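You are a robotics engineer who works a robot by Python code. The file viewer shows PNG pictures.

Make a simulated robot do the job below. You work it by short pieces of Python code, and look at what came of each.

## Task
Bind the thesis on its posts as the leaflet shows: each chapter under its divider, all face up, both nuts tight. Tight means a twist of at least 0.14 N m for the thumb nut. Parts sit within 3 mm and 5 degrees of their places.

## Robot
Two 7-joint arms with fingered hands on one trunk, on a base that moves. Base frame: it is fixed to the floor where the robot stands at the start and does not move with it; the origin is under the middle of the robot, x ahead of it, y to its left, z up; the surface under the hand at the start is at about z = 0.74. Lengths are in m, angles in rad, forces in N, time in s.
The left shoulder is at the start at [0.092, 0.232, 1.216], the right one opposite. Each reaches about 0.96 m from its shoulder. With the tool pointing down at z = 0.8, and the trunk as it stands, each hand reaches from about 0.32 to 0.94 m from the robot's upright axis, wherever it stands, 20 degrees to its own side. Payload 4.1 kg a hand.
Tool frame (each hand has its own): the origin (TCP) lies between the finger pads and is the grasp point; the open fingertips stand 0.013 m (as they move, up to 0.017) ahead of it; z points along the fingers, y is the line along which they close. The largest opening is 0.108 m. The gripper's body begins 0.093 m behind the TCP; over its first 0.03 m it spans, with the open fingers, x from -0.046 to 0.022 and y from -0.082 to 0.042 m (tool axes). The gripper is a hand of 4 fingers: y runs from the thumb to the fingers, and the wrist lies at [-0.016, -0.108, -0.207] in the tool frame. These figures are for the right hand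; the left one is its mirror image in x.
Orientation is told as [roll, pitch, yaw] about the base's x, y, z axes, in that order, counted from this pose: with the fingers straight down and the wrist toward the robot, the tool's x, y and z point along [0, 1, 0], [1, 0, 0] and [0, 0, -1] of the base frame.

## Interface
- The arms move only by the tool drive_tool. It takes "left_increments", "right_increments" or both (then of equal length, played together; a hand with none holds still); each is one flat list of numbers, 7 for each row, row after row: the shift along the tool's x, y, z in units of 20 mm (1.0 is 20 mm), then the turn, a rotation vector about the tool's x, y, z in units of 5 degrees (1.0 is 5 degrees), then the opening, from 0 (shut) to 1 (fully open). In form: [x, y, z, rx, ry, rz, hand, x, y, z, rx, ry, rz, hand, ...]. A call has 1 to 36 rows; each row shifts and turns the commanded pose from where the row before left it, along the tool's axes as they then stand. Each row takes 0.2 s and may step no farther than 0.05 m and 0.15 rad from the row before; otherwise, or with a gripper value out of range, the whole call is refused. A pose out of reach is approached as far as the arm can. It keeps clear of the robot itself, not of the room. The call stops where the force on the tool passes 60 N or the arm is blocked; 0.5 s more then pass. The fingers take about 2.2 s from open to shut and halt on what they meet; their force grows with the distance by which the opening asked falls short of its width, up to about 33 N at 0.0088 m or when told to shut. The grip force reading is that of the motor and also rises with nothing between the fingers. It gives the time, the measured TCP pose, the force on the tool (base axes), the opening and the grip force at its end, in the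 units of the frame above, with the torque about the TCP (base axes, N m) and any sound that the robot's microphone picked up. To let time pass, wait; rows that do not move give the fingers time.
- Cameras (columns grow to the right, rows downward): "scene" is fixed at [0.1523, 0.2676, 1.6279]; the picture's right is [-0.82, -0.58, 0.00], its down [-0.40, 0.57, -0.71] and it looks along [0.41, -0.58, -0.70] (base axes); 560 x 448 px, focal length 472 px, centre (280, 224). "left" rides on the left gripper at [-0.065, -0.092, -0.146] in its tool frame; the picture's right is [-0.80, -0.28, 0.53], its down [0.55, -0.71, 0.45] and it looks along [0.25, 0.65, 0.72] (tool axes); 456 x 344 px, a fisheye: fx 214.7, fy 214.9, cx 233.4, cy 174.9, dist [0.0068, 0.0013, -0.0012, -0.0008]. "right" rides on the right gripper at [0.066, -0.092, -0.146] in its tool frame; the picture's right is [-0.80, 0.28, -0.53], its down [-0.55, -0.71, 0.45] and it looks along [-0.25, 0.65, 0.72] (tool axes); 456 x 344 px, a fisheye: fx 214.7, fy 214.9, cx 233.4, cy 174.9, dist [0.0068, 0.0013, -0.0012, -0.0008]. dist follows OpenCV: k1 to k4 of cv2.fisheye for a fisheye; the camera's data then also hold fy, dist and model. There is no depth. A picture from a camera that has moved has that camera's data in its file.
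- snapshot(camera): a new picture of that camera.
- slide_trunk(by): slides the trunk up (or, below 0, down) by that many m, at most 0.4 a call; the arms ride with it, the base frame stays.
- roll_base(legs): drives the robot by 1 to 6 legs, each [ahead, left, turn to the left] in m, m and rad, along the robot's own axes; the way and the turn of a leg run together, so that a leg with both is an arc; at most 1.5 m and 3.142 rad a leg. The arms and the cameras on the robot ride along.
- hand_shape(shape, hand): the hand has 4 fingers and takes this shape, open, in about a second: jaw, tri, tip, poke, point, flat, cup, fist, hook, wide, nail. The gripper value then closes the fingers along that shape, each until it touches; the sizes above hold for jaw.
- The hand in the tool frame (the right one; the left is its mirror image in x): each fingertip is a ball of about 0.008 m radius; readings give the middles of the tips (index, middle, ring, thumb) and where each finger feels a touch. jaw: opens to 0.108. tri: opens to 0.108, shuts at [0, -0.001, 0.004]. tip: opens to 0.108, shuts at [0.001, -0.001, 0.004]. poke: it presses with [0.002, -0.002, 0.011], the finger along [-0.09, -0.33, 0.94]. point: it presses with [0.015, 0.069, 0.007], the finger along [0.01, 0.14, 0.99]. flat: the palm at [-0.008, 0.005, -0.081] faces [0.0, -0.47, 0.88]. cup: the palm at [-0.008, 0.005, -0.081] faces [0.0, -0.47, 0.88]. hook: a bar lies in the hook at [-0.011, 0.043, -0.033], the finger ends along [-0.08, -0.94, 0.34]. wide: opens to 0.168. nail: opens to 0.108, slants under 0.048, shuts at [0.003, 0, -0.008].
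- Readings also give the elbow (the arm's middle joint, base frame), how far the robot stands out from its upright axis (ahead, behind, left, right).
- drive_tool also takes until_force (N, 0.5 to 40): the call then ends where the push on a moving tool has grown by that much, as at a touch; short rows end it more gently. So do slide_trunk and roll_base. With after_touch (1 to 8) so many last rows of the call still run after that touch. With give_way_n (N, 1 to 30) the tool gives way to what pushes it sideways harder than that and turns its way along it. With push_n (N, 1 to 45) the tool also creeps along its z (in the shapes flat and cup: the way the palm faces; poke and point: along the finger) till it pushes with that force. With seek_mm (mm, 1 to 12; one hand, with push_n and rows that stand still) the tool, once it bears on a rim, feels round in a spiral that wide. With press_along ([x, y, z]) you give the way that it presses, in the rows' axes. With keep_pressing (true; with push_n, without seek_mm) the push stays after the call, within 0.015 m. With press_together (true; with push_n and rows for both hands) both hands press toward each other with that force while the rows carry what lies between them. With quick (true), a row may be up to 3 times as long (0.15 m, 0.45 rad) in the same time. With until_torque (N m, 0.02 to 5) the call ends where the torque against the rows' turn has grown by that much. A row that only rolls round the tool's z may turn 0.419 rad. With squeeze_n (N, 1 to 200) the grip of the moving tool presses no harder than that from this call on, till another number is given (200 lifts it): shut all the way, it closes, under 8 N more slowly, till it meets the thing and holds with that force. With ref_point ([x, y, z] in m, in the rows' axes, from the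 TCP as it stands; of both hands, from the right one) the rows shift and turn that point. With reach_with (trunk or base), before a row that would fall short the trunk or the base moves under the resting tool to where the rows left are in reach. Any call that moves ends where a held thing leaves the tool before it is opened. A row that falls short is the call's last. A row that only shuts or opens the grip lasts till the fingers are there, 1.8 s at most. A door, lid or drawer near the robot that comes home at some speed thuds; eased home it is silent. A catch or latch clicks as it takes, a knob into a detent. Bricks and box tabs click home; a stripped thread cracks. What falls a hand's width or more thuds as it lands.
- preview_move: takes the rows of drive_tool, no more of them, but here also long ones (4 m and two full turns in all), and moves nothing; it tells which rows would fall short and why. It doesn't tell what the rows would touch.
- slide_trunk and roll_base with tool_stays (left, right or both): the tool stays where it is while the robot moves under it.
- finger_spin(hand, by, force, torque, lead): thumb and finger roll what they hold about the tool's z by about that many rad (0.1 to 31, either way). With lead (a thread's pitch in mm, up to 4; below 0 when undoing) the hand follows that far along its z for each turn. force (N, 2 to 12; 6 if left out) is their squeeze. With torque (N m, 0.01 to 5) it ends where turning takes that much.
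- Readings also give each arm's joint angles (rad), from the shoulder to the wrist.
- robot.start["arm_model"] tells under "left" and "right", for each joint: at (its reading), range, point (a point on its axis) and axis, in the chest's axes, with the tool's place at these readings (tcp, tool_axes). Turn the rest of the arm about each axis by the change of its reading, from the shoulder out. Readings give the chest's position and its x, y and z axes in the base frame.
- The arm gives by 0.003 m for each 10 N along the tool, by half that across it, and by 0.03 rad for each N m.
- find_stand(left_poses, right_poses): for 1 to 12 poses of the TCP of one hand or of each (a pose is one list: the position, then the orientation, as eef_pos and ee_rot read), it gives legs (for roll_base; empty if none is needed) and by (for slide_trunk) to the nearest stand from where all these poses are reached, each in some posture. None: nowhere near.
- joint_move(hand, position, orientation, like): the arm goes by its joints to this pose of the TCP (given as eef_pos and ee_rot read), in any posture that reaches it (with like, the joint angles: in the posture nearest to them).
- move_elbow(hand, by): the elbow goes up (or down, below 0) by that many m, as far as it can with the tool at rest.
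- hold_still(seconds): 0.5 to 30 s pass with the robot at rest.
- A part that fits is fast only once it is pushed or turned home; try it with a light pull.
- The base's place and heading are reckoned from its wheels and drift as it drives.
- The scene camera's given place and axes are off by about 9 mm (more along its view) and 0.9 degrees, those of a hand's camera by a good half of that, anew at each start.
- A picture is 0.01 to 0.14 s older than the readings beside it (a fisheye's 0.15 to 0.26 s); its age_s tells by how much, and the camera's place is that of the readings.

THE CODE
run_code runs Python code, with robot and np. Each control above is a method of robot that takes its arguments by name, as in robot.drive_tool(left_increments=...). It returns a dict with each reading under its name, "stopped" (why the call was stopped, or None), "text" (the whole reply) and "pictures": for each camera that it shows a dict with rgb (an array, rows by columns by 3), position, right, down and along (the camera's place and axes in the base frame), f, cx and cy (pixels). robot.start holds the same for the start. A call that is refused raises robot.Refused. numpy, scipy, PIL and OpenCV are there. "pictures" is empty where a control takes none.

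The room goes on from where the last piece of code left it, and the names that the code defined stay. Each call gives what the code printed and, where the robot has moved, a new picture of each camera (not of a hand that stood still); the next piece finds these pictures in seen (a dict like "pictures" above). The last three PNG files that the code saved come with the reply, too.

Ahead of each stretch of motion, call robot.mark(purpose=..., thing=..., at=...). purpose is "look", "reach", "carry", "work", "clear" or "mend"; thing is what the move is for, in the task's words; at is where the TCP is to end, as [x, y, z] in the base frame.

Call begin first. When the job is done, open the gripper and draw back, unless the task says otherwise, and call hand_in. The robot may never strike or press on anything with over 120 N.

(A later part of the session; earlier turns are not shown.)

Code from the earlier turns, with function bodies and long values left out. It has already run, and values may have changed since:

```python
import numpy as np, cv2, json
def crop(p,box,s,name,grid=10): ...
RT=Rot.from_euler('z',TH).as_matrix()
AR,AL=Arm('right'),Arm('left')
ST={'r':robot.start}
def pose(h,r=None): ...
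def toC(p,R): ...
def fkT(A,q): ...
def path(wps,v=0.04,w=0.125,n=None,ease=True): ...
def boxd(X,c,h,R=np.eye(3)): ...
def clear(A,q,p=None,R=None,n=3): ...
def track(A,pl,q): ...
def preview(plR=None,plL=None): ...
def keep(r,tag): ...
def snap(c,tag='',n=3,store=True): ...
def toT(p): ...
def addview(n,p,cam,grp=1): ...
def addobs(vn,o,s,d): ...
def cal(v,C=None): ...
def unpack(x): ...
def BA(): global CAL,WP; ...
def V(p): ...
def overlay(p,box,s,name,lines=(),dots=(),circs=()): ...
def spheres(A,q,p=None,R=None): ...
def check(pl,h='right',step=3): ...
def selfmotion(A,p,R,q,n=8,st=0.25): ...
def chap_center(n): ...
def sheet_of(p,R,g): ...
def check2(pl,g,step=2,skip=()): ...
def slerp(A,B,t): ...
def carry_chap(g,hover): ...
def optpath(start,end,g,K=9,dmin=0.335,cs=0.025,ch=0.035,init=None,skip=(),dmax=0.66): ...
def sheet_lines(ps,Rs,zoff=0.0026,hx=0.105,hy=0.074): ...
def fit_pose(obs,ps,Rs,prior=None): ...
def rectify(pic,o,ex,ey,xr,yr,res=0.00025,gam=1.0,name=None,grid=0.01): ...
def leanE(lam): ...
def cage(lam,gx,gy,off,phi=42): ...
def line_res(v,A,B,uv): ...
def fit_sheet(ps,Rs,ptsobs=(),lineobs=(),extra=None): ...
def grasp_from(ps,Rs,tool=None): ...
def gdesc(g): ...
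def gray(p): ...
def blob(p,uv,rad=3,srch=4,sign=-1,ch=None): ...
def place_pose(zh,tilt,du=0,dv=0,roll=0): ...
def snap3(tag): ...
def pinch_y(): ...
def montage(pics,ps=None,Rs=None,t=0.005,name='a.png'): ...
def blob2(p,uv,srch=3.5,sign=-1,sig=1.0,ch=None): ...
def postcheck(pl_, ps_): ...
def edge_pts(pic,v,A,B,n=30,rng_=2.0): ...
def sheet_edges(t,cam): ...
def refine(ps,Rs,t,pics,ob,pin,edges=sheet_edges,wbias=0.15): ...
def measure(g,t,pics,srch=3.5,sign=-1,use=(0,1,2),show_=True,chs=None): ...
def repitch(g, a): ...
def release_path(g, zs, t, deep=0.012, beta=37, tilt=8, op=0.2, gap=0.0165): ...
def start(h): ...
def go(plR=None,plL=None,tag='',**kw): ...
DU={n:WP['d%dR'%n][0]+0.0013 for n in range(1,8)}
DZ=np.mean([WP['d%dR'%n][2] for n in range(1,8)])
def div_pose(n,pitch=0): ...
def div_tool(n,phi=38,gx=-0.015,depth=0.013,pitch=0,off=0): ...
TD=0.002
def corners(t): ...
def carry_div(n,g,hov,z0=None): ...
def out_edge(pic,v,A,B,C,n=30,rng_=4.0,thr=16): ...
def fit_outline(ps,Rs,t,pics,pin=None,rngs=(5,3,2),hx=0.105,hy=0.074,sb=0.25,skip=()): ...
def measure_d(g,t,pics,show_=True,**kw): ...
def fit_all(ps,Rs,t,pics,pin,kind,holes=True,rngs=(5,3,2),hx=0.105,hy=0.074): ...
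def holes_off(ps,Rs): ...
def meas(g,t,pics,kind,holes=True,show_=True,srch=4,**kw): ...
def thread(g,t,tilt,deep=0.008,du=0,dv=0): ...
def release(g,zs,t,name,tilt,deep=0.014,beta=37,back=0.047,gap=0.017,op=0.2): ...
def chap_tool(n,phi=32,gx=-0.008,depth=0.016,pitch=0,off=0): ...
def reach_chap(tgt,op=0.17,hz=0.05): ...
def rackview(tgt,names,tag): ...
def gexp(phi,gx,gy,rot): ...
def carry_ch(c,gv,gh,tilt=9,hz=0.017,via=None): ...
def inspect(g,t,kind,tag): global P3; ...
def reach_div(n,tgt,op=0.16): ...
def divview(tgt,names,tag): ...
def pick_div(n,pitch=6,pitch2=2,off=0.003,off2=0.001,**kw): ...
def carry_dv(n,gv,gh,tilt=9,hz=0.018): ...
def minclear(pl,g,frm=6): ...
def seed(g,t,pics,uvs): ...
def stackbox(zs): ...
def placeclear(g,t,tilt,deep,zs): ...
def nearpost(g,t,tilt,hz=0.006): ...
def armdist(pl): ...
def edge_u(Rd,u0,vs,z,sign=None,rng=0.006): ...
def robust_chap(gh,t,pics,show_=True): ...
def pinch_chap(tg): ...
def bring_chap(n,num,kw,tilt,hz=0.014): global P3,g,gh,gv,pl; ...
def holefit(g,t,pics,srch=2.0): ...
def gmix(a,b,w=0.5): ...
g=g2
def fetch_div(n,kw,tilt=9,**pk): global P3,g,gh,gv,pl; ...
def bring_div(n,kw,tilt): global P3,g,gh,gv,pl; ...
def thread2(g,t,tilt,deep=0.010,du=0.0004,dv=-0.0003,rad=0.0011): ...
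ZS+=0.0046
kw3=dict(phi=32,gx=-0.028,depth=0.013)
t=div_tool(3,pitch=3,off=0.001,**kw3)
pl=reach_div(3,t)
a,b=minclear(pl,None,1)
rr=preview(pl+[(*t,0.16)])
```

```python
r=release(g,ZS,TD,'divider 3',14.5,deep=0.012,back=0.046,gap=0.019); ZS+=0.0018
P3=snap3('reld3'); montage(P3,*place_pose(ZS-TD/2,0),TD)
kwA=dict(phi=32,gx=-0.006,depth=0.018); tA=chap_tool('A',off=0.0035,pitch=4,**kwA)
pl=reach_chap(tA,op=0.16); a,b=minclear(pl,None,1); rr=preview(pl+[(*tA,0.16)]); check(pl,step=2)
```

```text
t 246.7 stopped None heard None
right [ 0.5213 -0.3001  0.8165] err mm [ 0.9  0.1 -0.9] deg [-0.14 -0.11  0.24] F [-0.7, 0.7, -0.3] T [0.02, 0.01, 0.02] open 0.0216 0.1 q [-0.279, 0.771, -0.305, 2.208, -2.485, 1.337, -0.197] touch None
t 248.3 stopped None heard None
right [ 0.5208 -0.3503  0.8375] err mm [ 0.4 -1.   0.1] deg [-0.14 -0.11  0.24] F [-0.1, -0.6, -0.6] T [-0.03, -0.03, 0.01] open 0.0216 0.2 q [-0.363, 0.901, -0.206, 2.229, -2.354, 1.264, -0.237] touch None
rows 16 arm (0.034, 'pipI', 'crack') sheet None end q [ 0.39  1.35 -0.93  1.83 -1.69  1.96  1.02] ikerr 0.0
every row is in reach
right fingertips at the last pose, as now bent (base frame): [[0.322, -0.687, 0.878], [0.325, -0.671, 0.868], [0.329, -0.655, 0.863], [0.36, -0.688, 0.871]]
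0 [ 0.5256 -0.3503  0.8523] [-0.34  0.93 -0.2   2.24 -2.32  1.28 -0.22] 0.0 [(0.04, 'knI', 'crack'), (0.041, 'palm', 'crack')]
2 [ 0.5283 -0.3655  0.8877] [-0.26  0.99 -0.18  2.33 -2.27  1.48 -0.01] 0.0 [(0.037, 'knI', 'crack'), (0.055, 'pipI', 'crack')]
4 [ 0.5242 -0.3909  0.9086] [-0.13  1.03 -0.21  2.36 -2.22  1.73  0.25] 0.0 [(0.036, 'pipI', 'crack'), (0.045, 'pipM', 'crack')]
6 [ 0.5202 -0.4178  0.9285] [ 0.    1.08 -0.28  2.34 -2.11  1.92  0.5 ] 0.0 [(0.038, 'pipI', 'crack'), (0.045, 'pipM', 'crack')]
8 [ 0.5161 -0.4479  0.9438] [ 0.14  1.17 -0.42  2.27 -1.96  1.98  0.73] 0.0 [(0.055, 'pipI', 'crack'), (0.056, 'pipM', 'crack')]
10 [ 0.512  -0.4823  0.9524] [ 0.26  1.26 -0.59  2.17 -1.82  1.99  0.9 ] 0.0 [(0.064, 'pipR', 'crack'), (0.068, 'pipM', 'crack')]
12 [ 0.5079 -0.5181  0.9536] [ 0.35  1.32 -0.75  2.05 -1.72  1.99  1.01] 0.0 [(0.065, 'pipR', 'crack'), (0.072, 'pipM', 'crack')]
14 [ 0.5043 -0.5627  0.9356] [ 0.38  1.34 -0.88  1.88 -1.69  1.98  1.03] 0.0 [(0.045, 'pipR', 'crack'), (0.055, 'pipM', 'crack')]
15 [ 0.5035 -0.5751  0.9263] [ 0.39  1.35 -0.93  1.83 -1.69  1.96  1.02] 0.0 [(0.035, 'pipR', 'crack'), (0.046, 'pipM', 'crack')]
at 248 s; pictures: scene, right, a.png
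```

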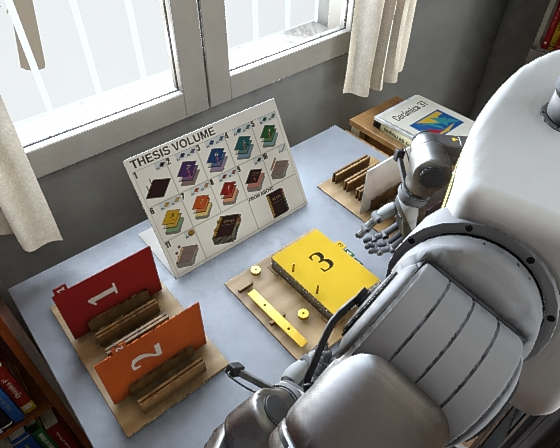

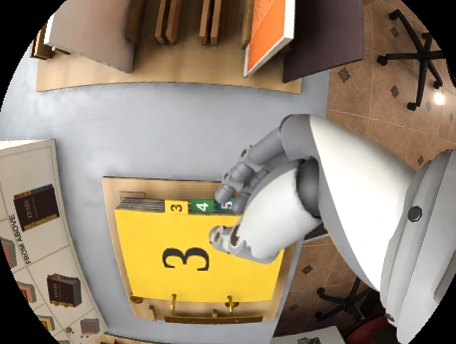

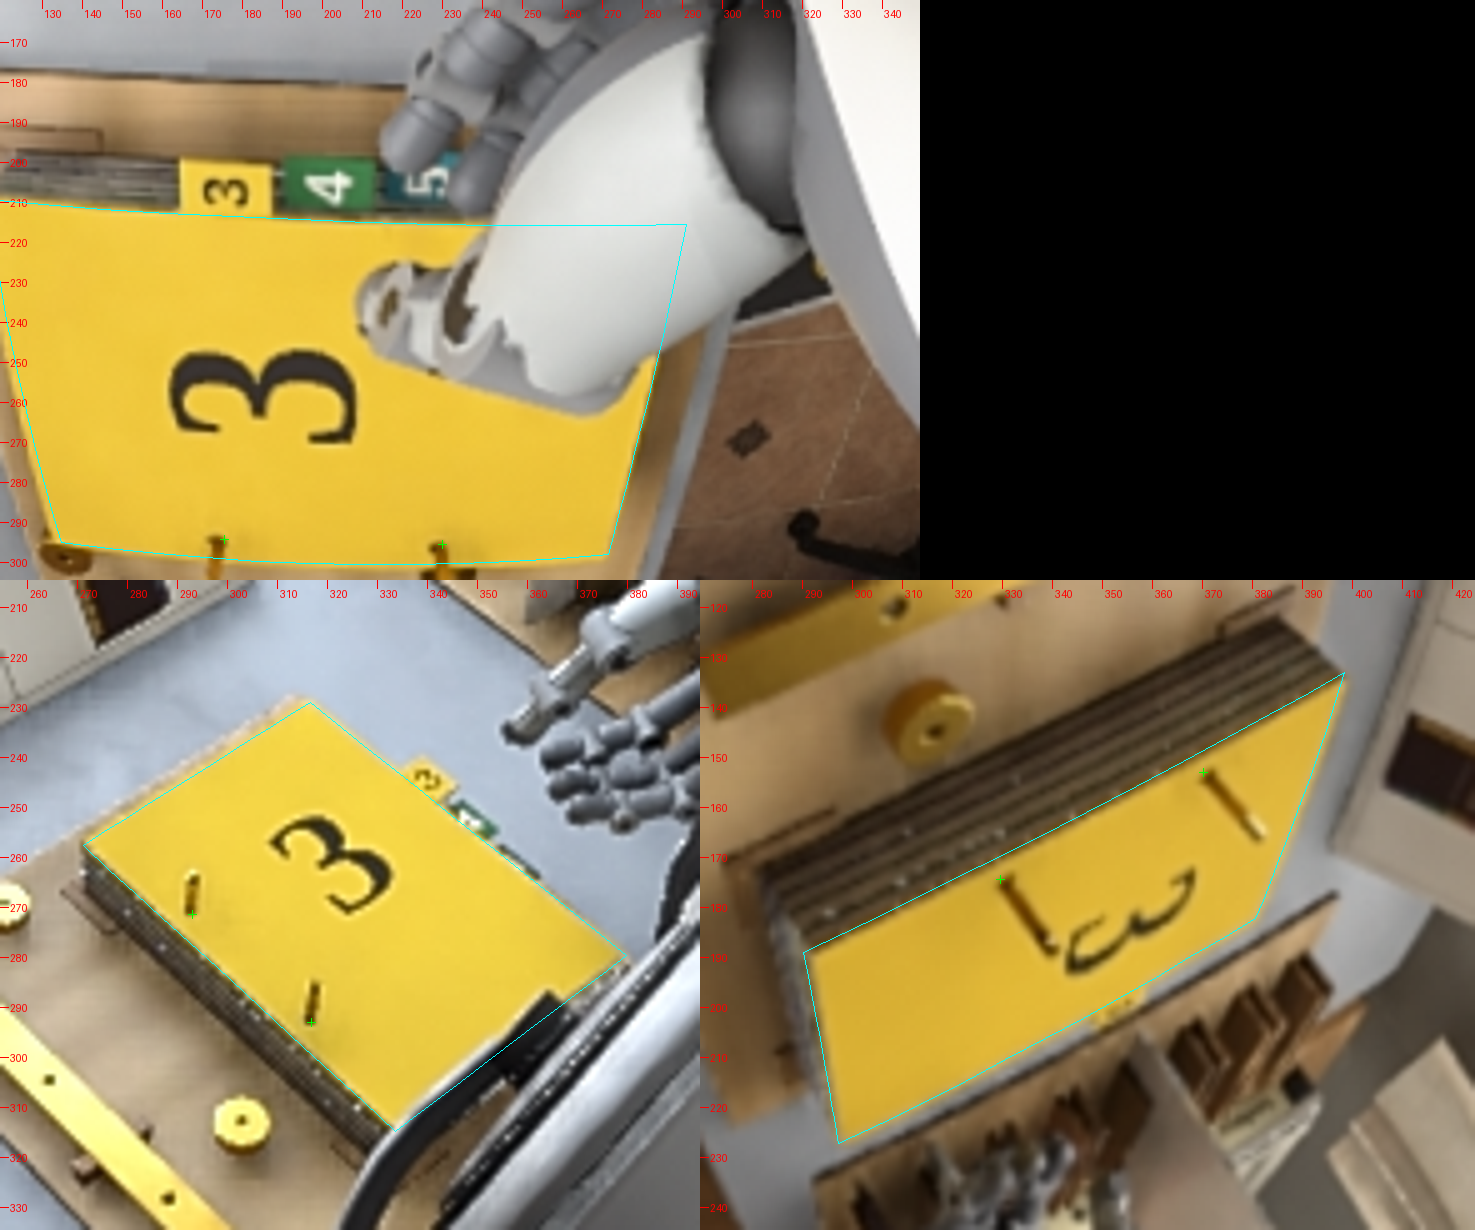

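```python
kwA=dict(phi=32,gx=-0.006,depth=0.018); tA=chap_tool('A',off=0.004,pitch=6,**kwA)
pl=reach_chap(tA,op=0.16); a,b=minclear(pl,None,1); rr=preview(pl+[(*tA,0.16)])
if a>0.015 and 'every row' in rr['text']:
    robot.mark(purpose='reach',thing='chapter 2',at=list(RT@tA[0]))
    r=go(pl); Rd=rackview(tA,['A','D','cov'],'hc2')
    print(edge_u(Rd,0.4535,[-0.68,-0.67,-0.66,-0.65,-0.64],0.8944))
```

```text
rows 16 arm (0.034, 'pipI', 'crack') sheet None end q [ 0.43  1.34 -0.97  1.8  -1.66  1.97  1.  ] ikerr 0.0
every row is in reach
right fingertips at the last pose, as now bent (base frame): [[0.323, -0.687, 0.879], [0.325, -0.671, 0.869], [0.329, -0.655, 0.863], [0.36, -0.688, 0.871]]
t 252.6 stopped None heard None
right [ 0.5034 -0.5753  0.9255] err mm [-0.6 -0.2 -0.8] deg [ 0.31 -0.05 -0.07] F [-0.6, 0.7, 0.2] T [-0.02, 0.01, 0.0] open 0.0172 0.1 q [0.473, 1.374, -1.047, 1.827, -1.63, 1.925, 1.019] touch None
[0.4513, 0.4513, 0.4519, 0.4517, 0.4517]
at 253 s; pictures: scene, right, left, a.png
```

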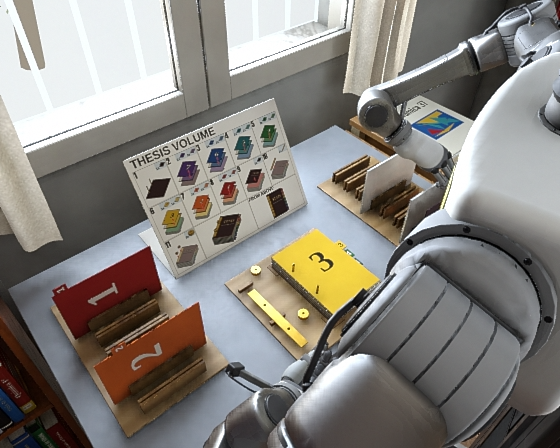

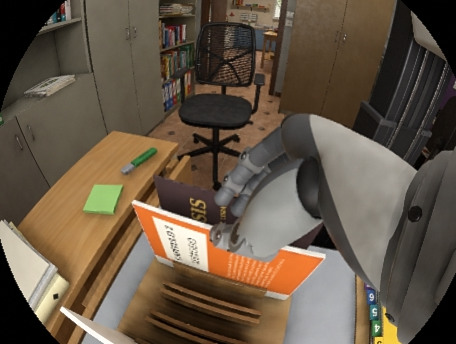

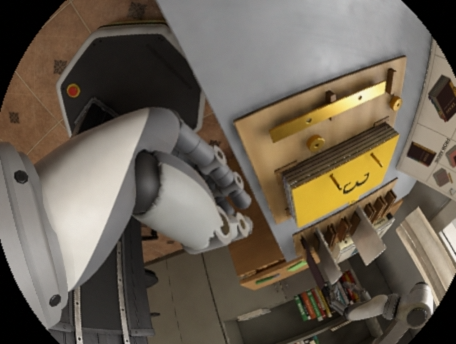

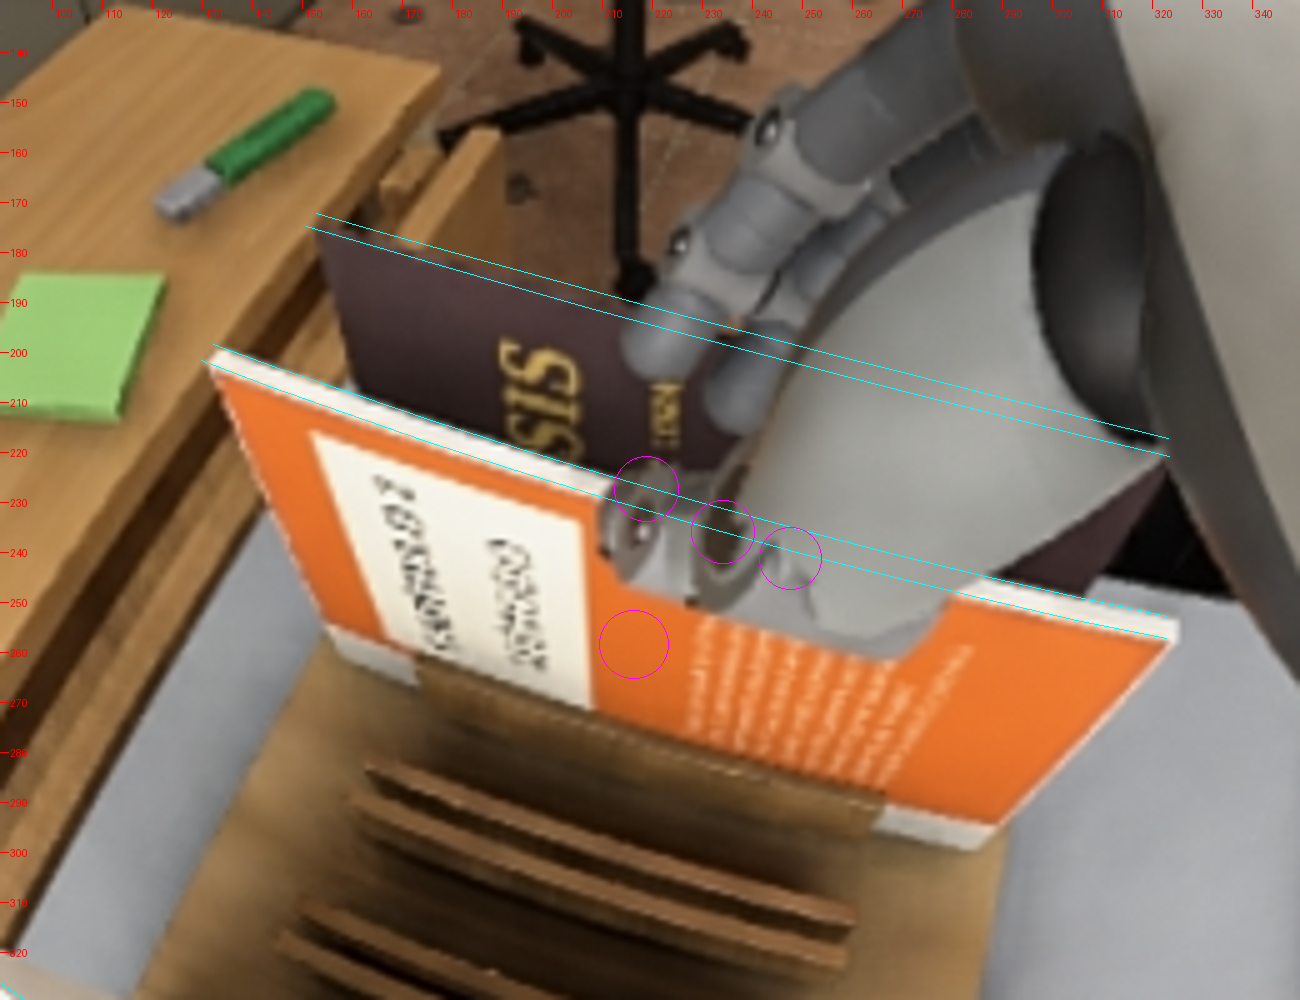

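```python
tB=chap_tool('A',off=0.002,pitch=3,**kwA)
r=go(path([(*pose('right'),0.16),(tA[0]+[0,0,0.025],tA[1],0.16),(*tA,0.16)],v=0.018),until_force=6)
if not r['stopped']:
    r=go([(*tA,0),((tA[0]+tB[0])/2,slerp(tA[1],tB[1],0.5),0),(*tB,0),(*tB,0)])
    ok=(not r['stopped']) and r['right_grasp_force']>15 and r.get('right_touch') is not None and all(x is not None and abs(x[1])<0.012 for x in r['right_touch'])
    print(ok)
    if ok: bring_chap('A',2,kwA,14.5)
```

```text
t 255.0 stopped None heard None
right [ 0.5035 -0.5752  0.876 ] err mm [-0.4 -0.1 -0.3] deg [ 0.32  0.24 -0.07] F [0.5, 0.1, -1.2] T [-0.01, 0.0, -0.01] open 0.0172 0.0 q [0.55, 1.309, -1.234, 1.717, -1.653, 1.803, 0.993] touch None
t 256.2 stopped None heard None
right [ 0.5017 -0.5749  0.8748] err mm [-0.3  0.2 -1.5] deg [-0.31  0.33 -0.08] F [-2.3, -0.2, -0.9] T [0.04, 0.08, 0.12] open 0.0001 32.7 q [0.541, 1.325, -1.23, 1.761, -1.681, 1.773, 1.04] touch [[0.0062, 0.0008, 0.0038], [-0.0095, 0.0016, 0.0043], [-0.0266, 0.0014, 0.0009], [0.0018, -0.0036, 0.0035]]
True
rows 30 arm (0.058, 'ring', 'crack') sheet (0.028, 'crack') end q [-0.26  1.12 -0.59  2.27 -2.84  0.62  0.19] ikerr 0.0
every row is in reach
right fingertips at the last pose, as now bent (base frame): [[0.453, -0.428, 0.856], [0.442, -0.417, 0.852], [0.428, -0.407, 0.848], [0.448, -0.42, 0.869]]
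t 262.9 stopped None heard thud
right [ 0.5385 -0.2969  0.8599] err mm [0.9 1.9 1.8] deg [-0.02 -0.2  -0.09] F [0.0, -0.3, -0.1] T [0.02, 0.0, -0.06] open 0.0001 33.1 q [-0.269, 1.112, -0.567, 2.274, -2.833, 0.632, 0.175] touch None
seed 3.383 2.9 [14.9, 3.3, 17.3, 10.3, 0.7, 0.4]
holes only [[-3.9, 2.4, 12.9], [-3.4, -0.7, 3.1]] maxres 1.6
r0:12/0.0 r1:16/0.2 r2:7/1.0 s2:7/0.6 l0:10/0.1 l1:23/0.1 | holes r[0.1, 0.0] s[0.1, 0.0] | dR [ 0.5 16.   0.5  0.2 -4.4  2. ]
HOLES-POSTS mm [[-10.3, 17.4, 18.5], [-9.6, 10.0, 9.9]] tilt 13.7 tcp in sheet mm [ -2.4 -66.9   0.4] phi 36.6 tool-vs-sheet rot(xyz tool) [-4.5  0.   0.1]
at 263 s; pictures: scene, right, a.png
```

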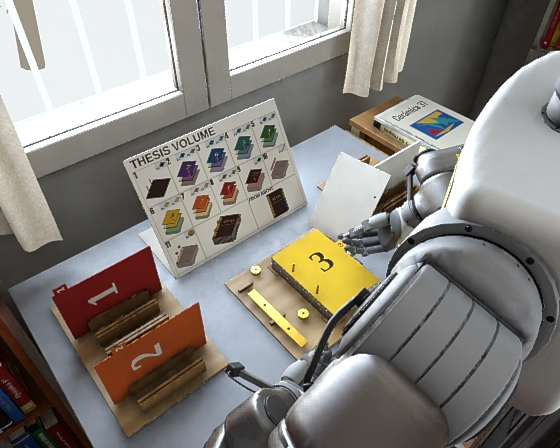

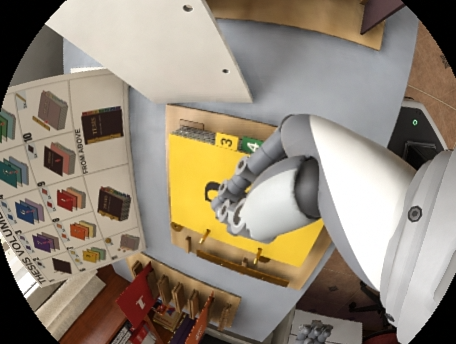

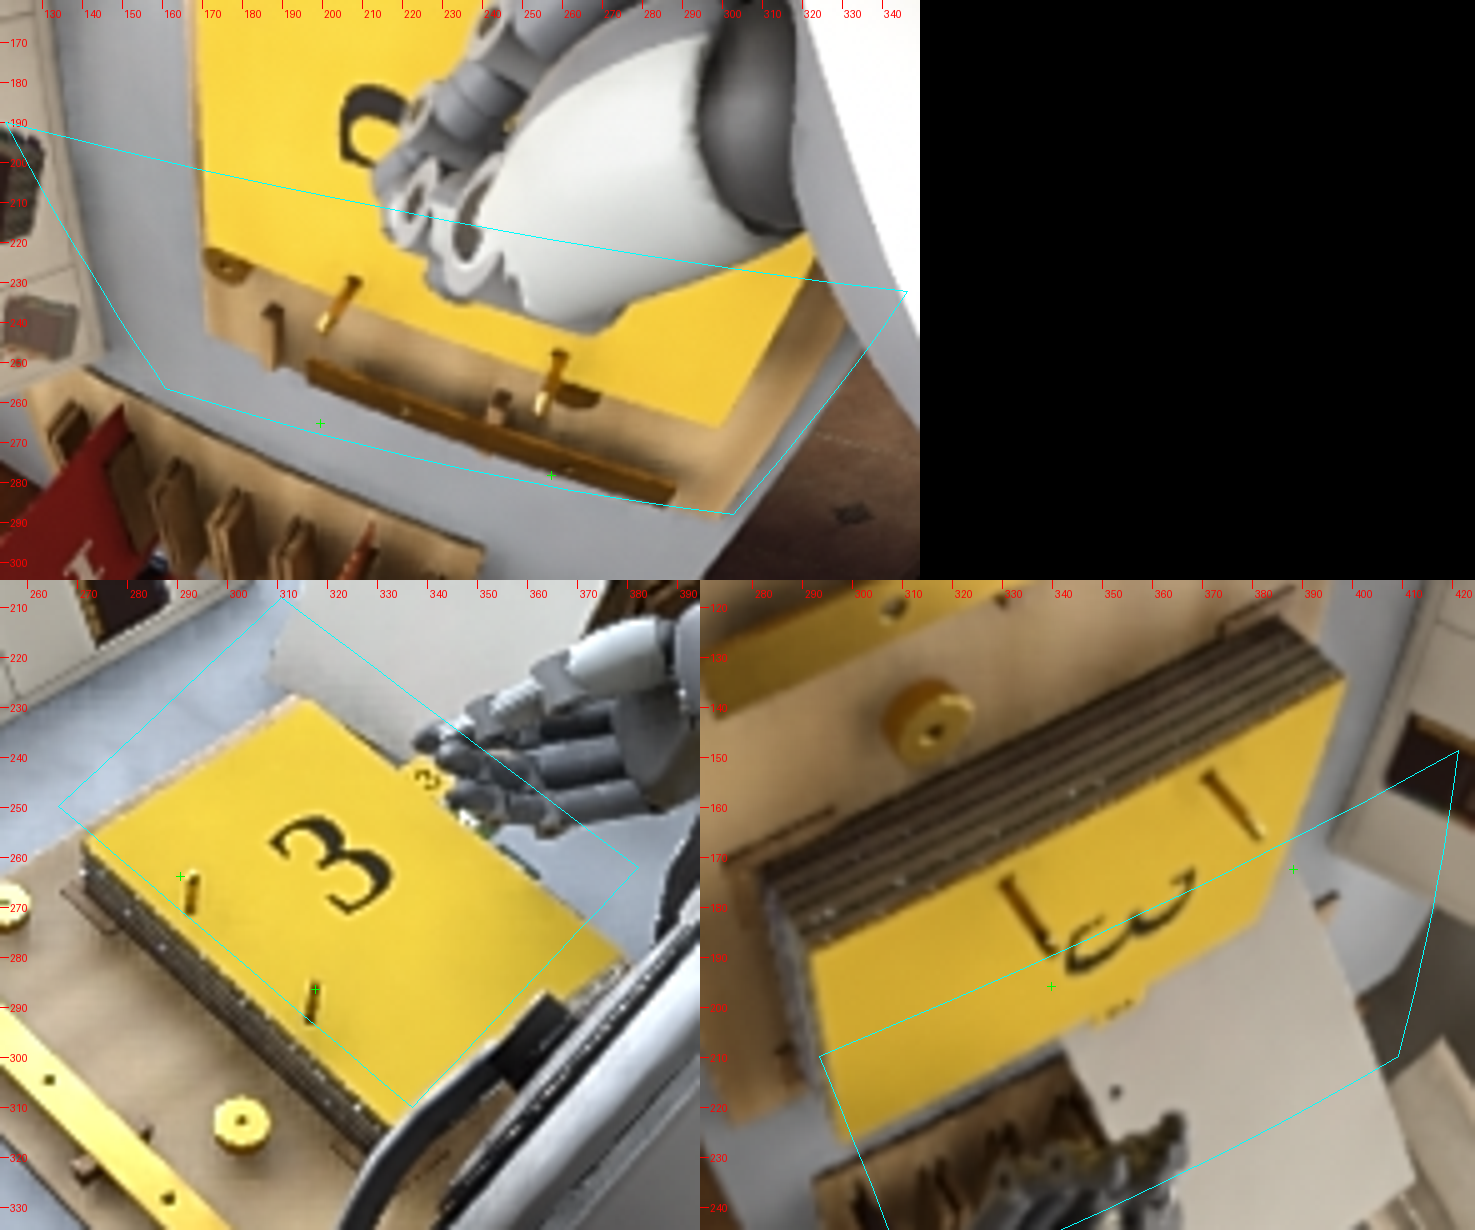

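```python
P3=snap3('fall2')
crop(P3[1],(280,120,470,280),6,'a.png'); crop(P3[0],(0,0,456,200),3,'b.png'); crop(P3[2],(270,160,456,320),6,'c.png')
print(ST['r']['text'])
```

```text
time_s: 262.9
left_eef_pos: [0.3434, -0.1608, 0.844]
left_ee_rot: [1.6, 1.567, -3.119]
left_wrist_force: [0.3, -0.1, -0.2]
left_torque: [0.0, 0.0, 0.02]
left_opening: 0.0063
left_grasp_force: 0.0
left_shape: jaw
left_fingertips: [[-0.0082, 0.0108, 0.0043], [0.0107, 0.0096, 0.0041], [0.0271, 0.011, -0.0008], [-0.0013, -0.0109, 0.003]]
left_joint angles: [0.295, 0.977, -1.374, 1.962, -1.67, 0.291, -1.122]
left_elbow: [0.2645, 0.3423, 1.0898]
right_eef_pos: [0.4464, -0.4229, 0.8599]
right_ee_rot: [0.838, 1.254, -1.557]
right_wrist_force: [0.0, -0.3, -0.1]
right_torque: [0.02, 0.0, -0.06]
right_opening: 0.0001
right_grasp_force: 33.1
right_shape: jaw
right_fingertips: [[0.0081, 0.0094, 0.0055], [-0.011, -0.006, -0.0017], [-0.0272, -0.0001, -0.002], [0.0024, 0.0032, -0.0001]]
right_joint angles: [-0.269, 1.112, -0.567, 2.274, -2.833, 0.632, 0.175]
right_elbow: [0.1027, -0.7642, 1.1299]
right joints allow a turn about the tool's z of: [0.524, -2.967]
trunk travel left (down, up): [-0.82, 0.12]
robot x, y, heading: [0.0872, -0.1897, -0.009]
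stands out: [0.383, 0.289, 0.605, 0.659]
chest position: [0.0899, -0.1922, 1.3124]
chest axes: [[1.0, -0.0015, -0.0015], [0.0015, 1.0, 0.0003], [0.0015, -0.0003, 1.0]]
heard: thud
at 265 s; pictures: a.png, b.png, c.png
```

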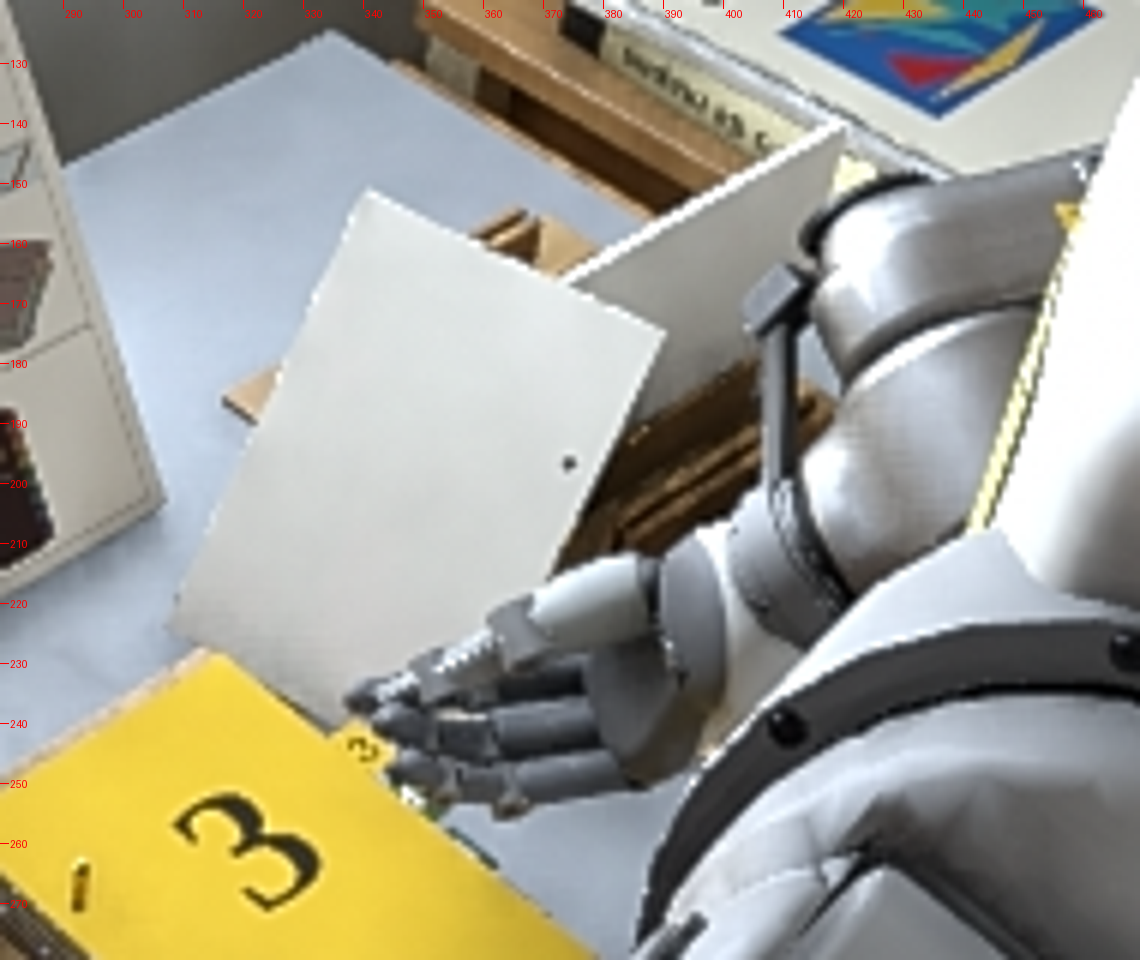

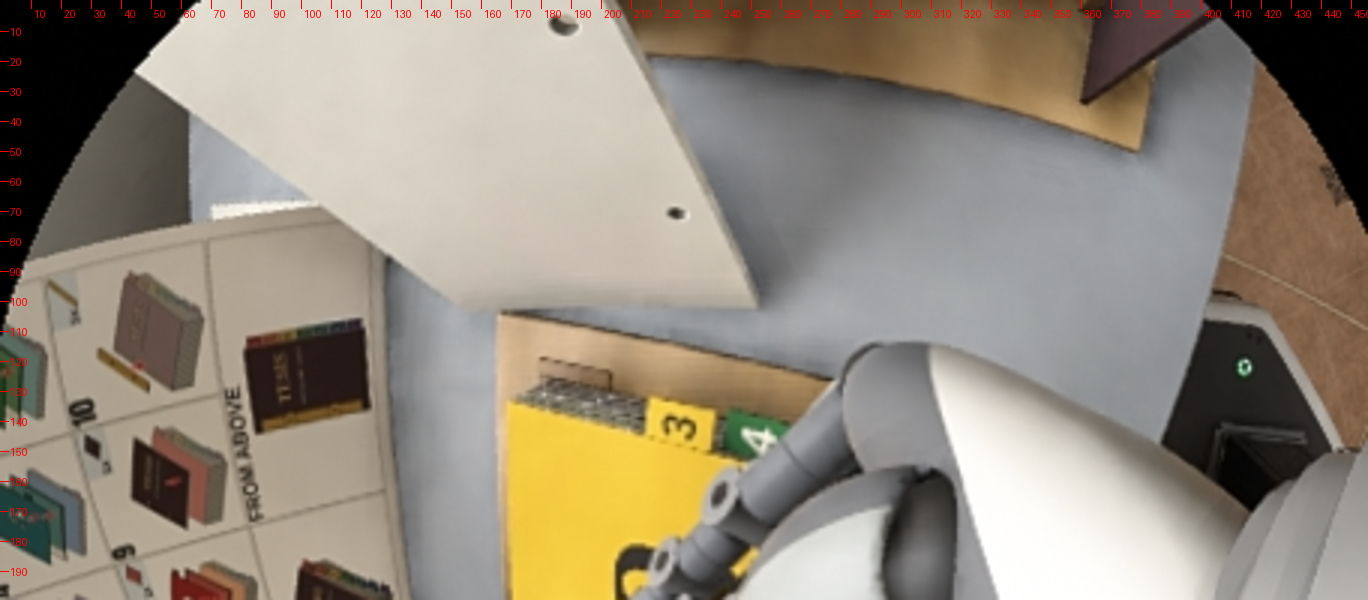

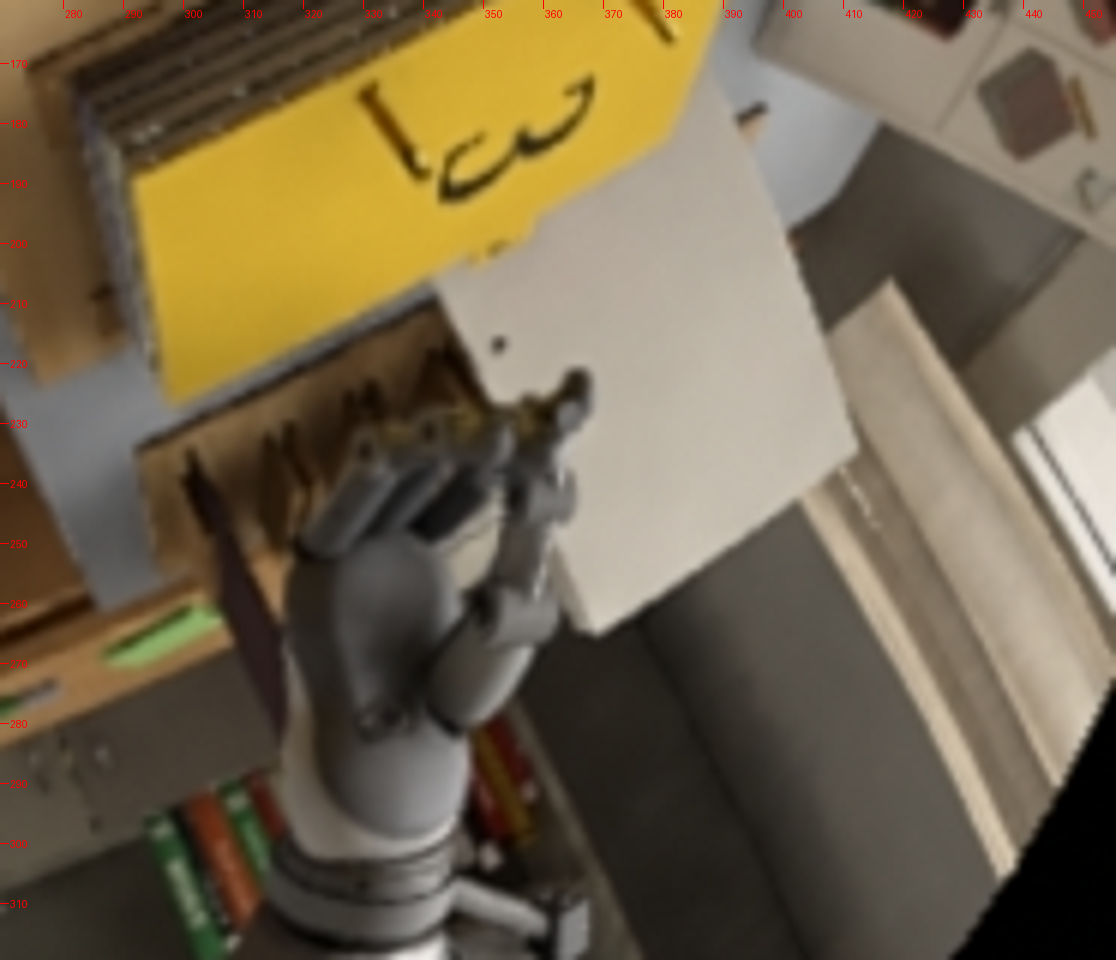

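```python
tb=-0.0023
ob=[(V(P3[1]),np.array([0.105,-0.074,tb]),np.array([340.6,151.0])),(V(P3[1]),np.array([0.105,0.074,tb]),np.array([390,174.7])),(V(P3[1]),np.array([-0.105,-0.074,tb]),np.array([306.4,223.6])),(V(P3[1]),np.array([0.04,0.062,tb]),np.array([374.3,196.2])),
(V(P3[0]),np.array([-0.105,0.074,tb]),np.array([250.5,102.3])),(V(P3[0]),np.array([-0.105,-0.074,tb]),np.array([152.5,101])),(V(P3[0]),np.array([0.04,0.062,tb]),np.array([187.3,8])),(V(P3[0]),np.array([-0.04,0.062,tb]),np.array([225.3,70.5])),
(V(P3[2]),np.array([0.105,-0.074,tb]),np.array([412.3,234])),(V(P3[2]),np.array([0.105,0.074,tb]),np.array([369,265])),(V(P3[2]),np.array([-0.04,0.062,tb]),np.array([352.6,216.7]))]
R0=np.array([[0,-0.6,0.8],[-1,0,0],[0,-0.8,-0.6]]).T
ps2,Rs2,e=fit_sheet(np.array([0.66,-0.43,0.83]),R0,ob); print(ps2,Rs2.T,np.round(e,1))
for nm,X in dict(topspine=[0.105,0.074,0],topfore=[0.105,-0.074,0],botspine=[-0.105,0.074,0],botfore=[-0.105,-0.074,0]).items(): print(nm,ps2+Rs2@X)
print('D corner in sheet',Rs2.T@(WP['DL']-ps2))
ln,ho=sheet_lines(ps2,Rs2,tb); ln=list(ln)+[(WP['DL'],WP['DR'])]
overlay(P3[1],(280,120,470,280),6,'a.png',lines=ln,dots=ho); overlay(P3[0],(0,0,456,200),3,'b.png',lines=ln,dots=ho); overlay(P3[2],(270,160,456,320),6,'c.png',lines=ln,dots=ho)
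```

```text
[ 0.6444 -0.4224  0.8241] [[ 0.0883 -0.5902  0.8024]
 [-0.989  -0.1481 -0.0001]
 [ 0.1189 -0.7936 -0.5967]] [ 0.1  0.   0.4  0.6  0.6 -0.2 -0.1  1.   0.3 -0.1  0.9  0.4 -0.3 -0.2 -1.1  0.   0.1  0.5 -0.4  0.2  0.4 -0.3]
topspine [ 0.5805 -0.4953  0.9084]
topfore [ 0.7269 -0.4734  0.9084]
botspine [ 0.562  -0.3714  0.7399]
botfore [ 0.7083 -0.3495  0.7399]
D corner in sheet [0.0883 0.012  0.0011]
at 265 s; pictures: a.png, b.png, c.png
```

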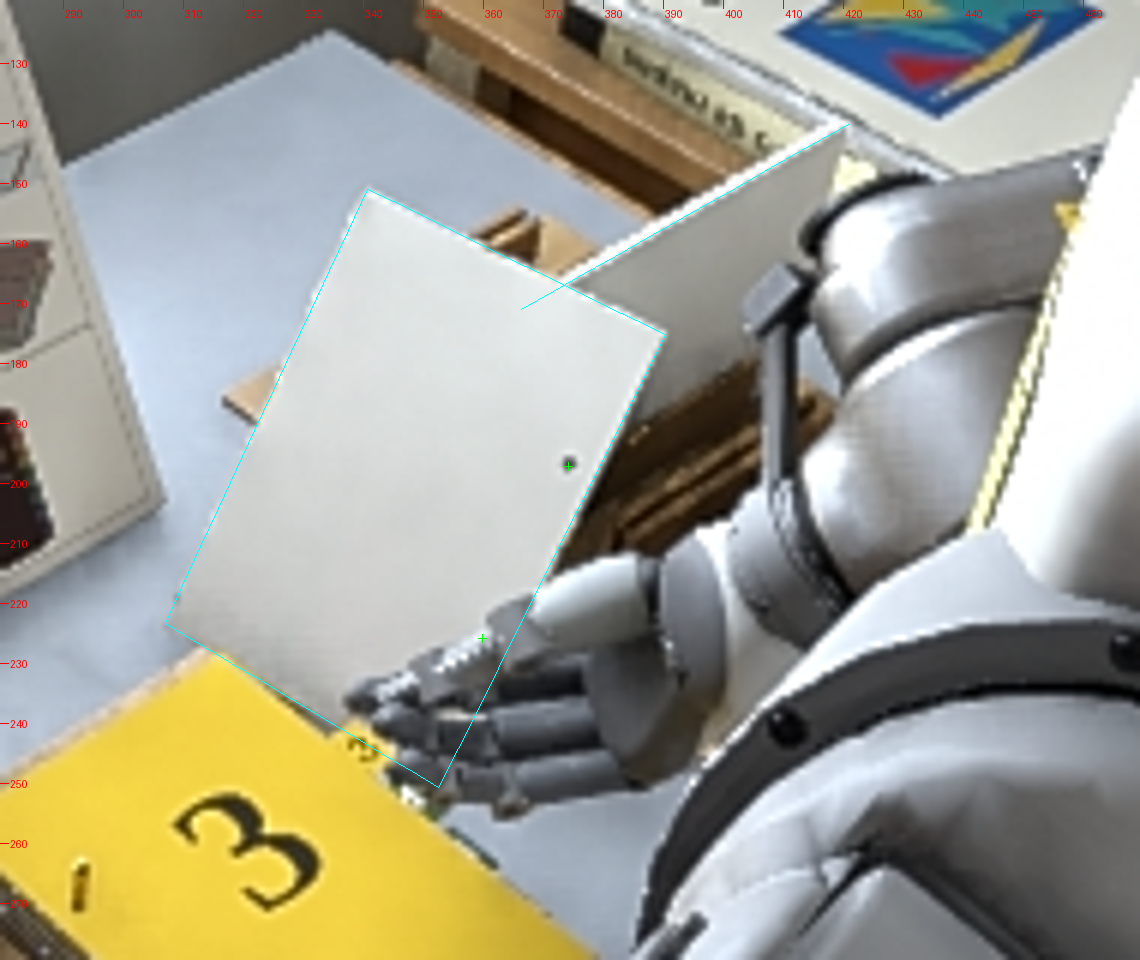

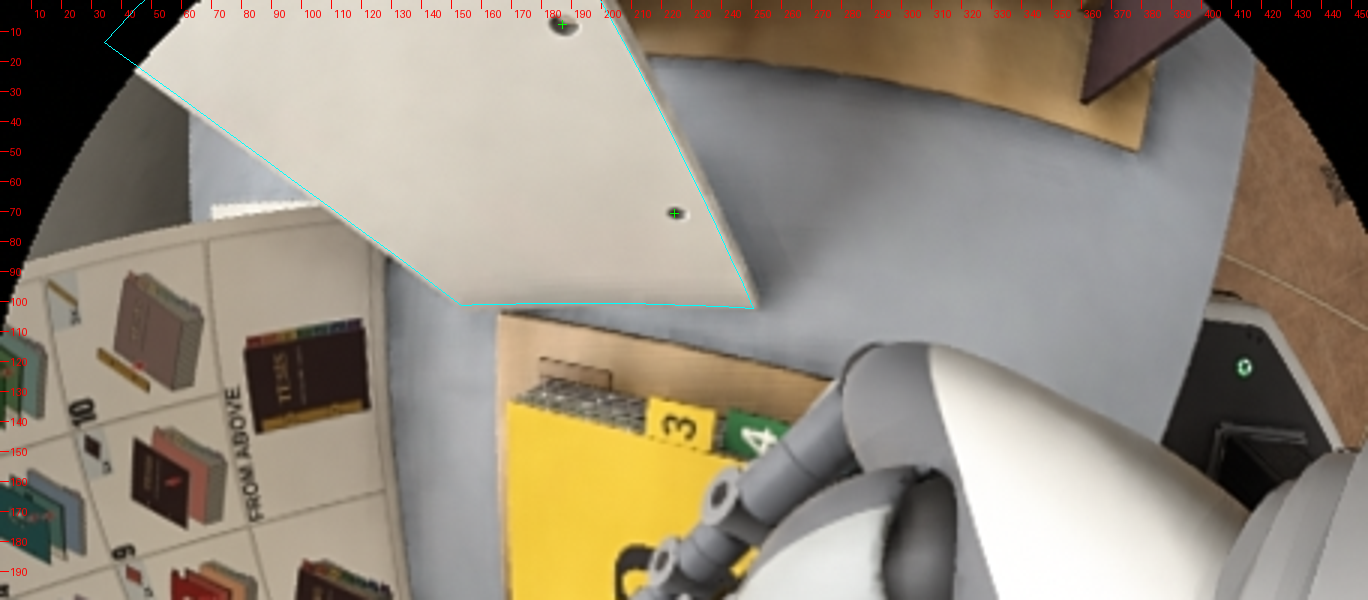

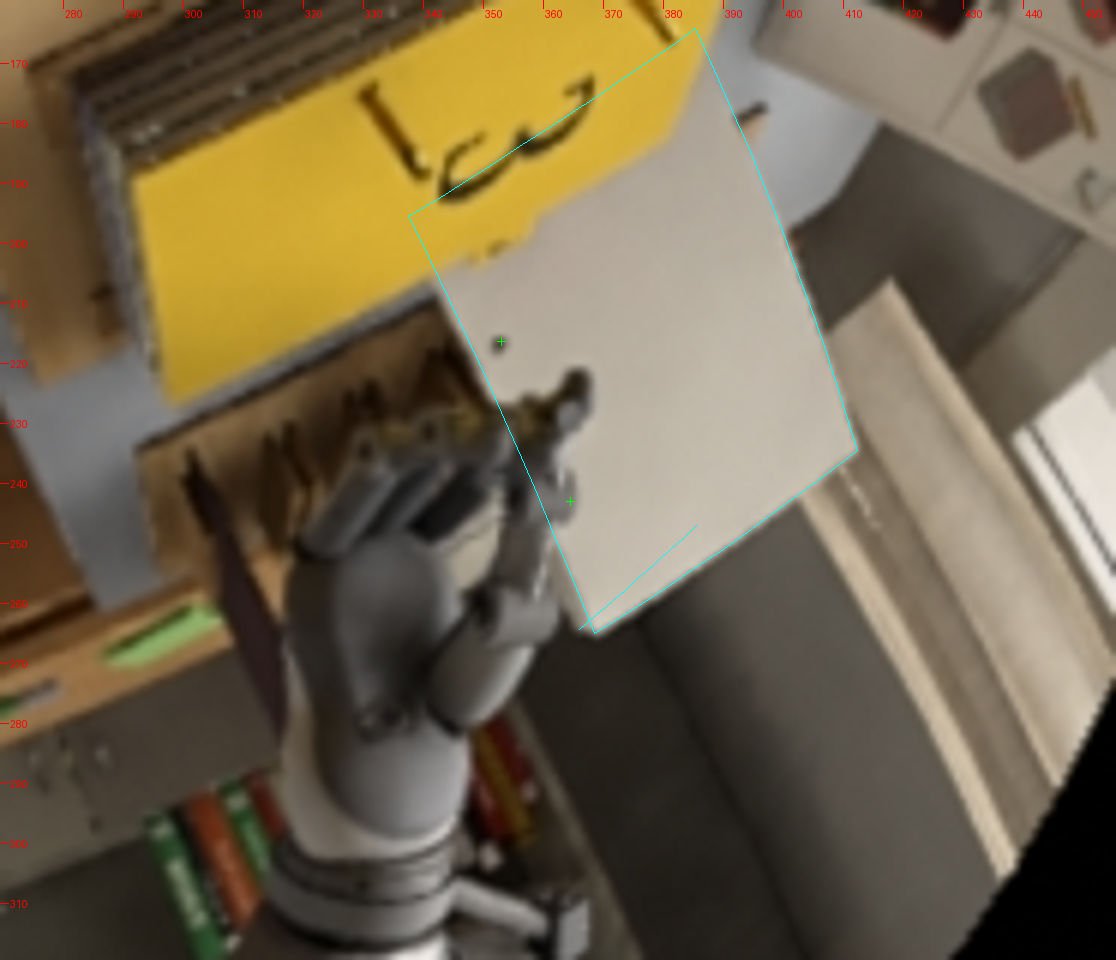

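```python
print([j['range'] for j in robot.start['arm_model']['right']['joints']] if 'joints' in robot.start['arm_model']['right'] else robot.start['arm_model']['right'])
q0=np.array(ST['r']['right_joint angles']); print(fkT(AR,q0)[2])
```

```text
{'at': [0.28152, 2.55062, -0.97634, 2.4473, 0.14888, -0.03054, 1.97763], 'range': [[-1.15192, 2.96706], [-0.40143, 2.56563], [-2.56563, 2.56563], [0.03491, 2.51327], [-2.86234, 2.86234], [-2.00713, 2.00713], [-3.00197, 3.00197]], 'point': [[0.0661, -0.1636, 0.0008], [0.0721, -0.2369, 0.0018], [0.0518, -0.3016, 0.0945], [0.0269, -0.4726, 0.3018], [0.1037, -0.4965, 0.2264], [0.285, -0.4647, 0.0823], [0.3183, -0.4648, 0.0386]], 'axis': [[-0.001, -0.9548, 0.2972], [-0.9598, -0.0826, -0.2684], [-0.1773, -0.5631, 0.8071], [0.6731, 0.5289, 0.5169], [0.5957, 0.0265, -0.8028], [0.7307, 0.3972, 0.5553], [0.6056, -0.0015, -0.7958]], 'slides': [False, False, False, False, False, False, False], 'tcp': [0.3942, -0.4489, -0.1241], 'tool_axes': [[-0.0004, 1.0, -0.0022], [1.0, 0.0004, 0.0047], [0.0047, -0.0022, -1.0]]}
[[ 0.2403 -0.3052  1.3131]
 [ 0.2531 -0.3777  1.3139]
 [ 0.2585 -0.4818  1.2659]
 [ 0.2912 -0.714   1.1322]
 [ 0.3543 -0.6388  1.082 ]
 [ 0.4016 -0.4236  1.0038]
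 [ 0.4285 -0.398   0.9633]]
at 265 s; pictures: none, as the robot has not moved
```

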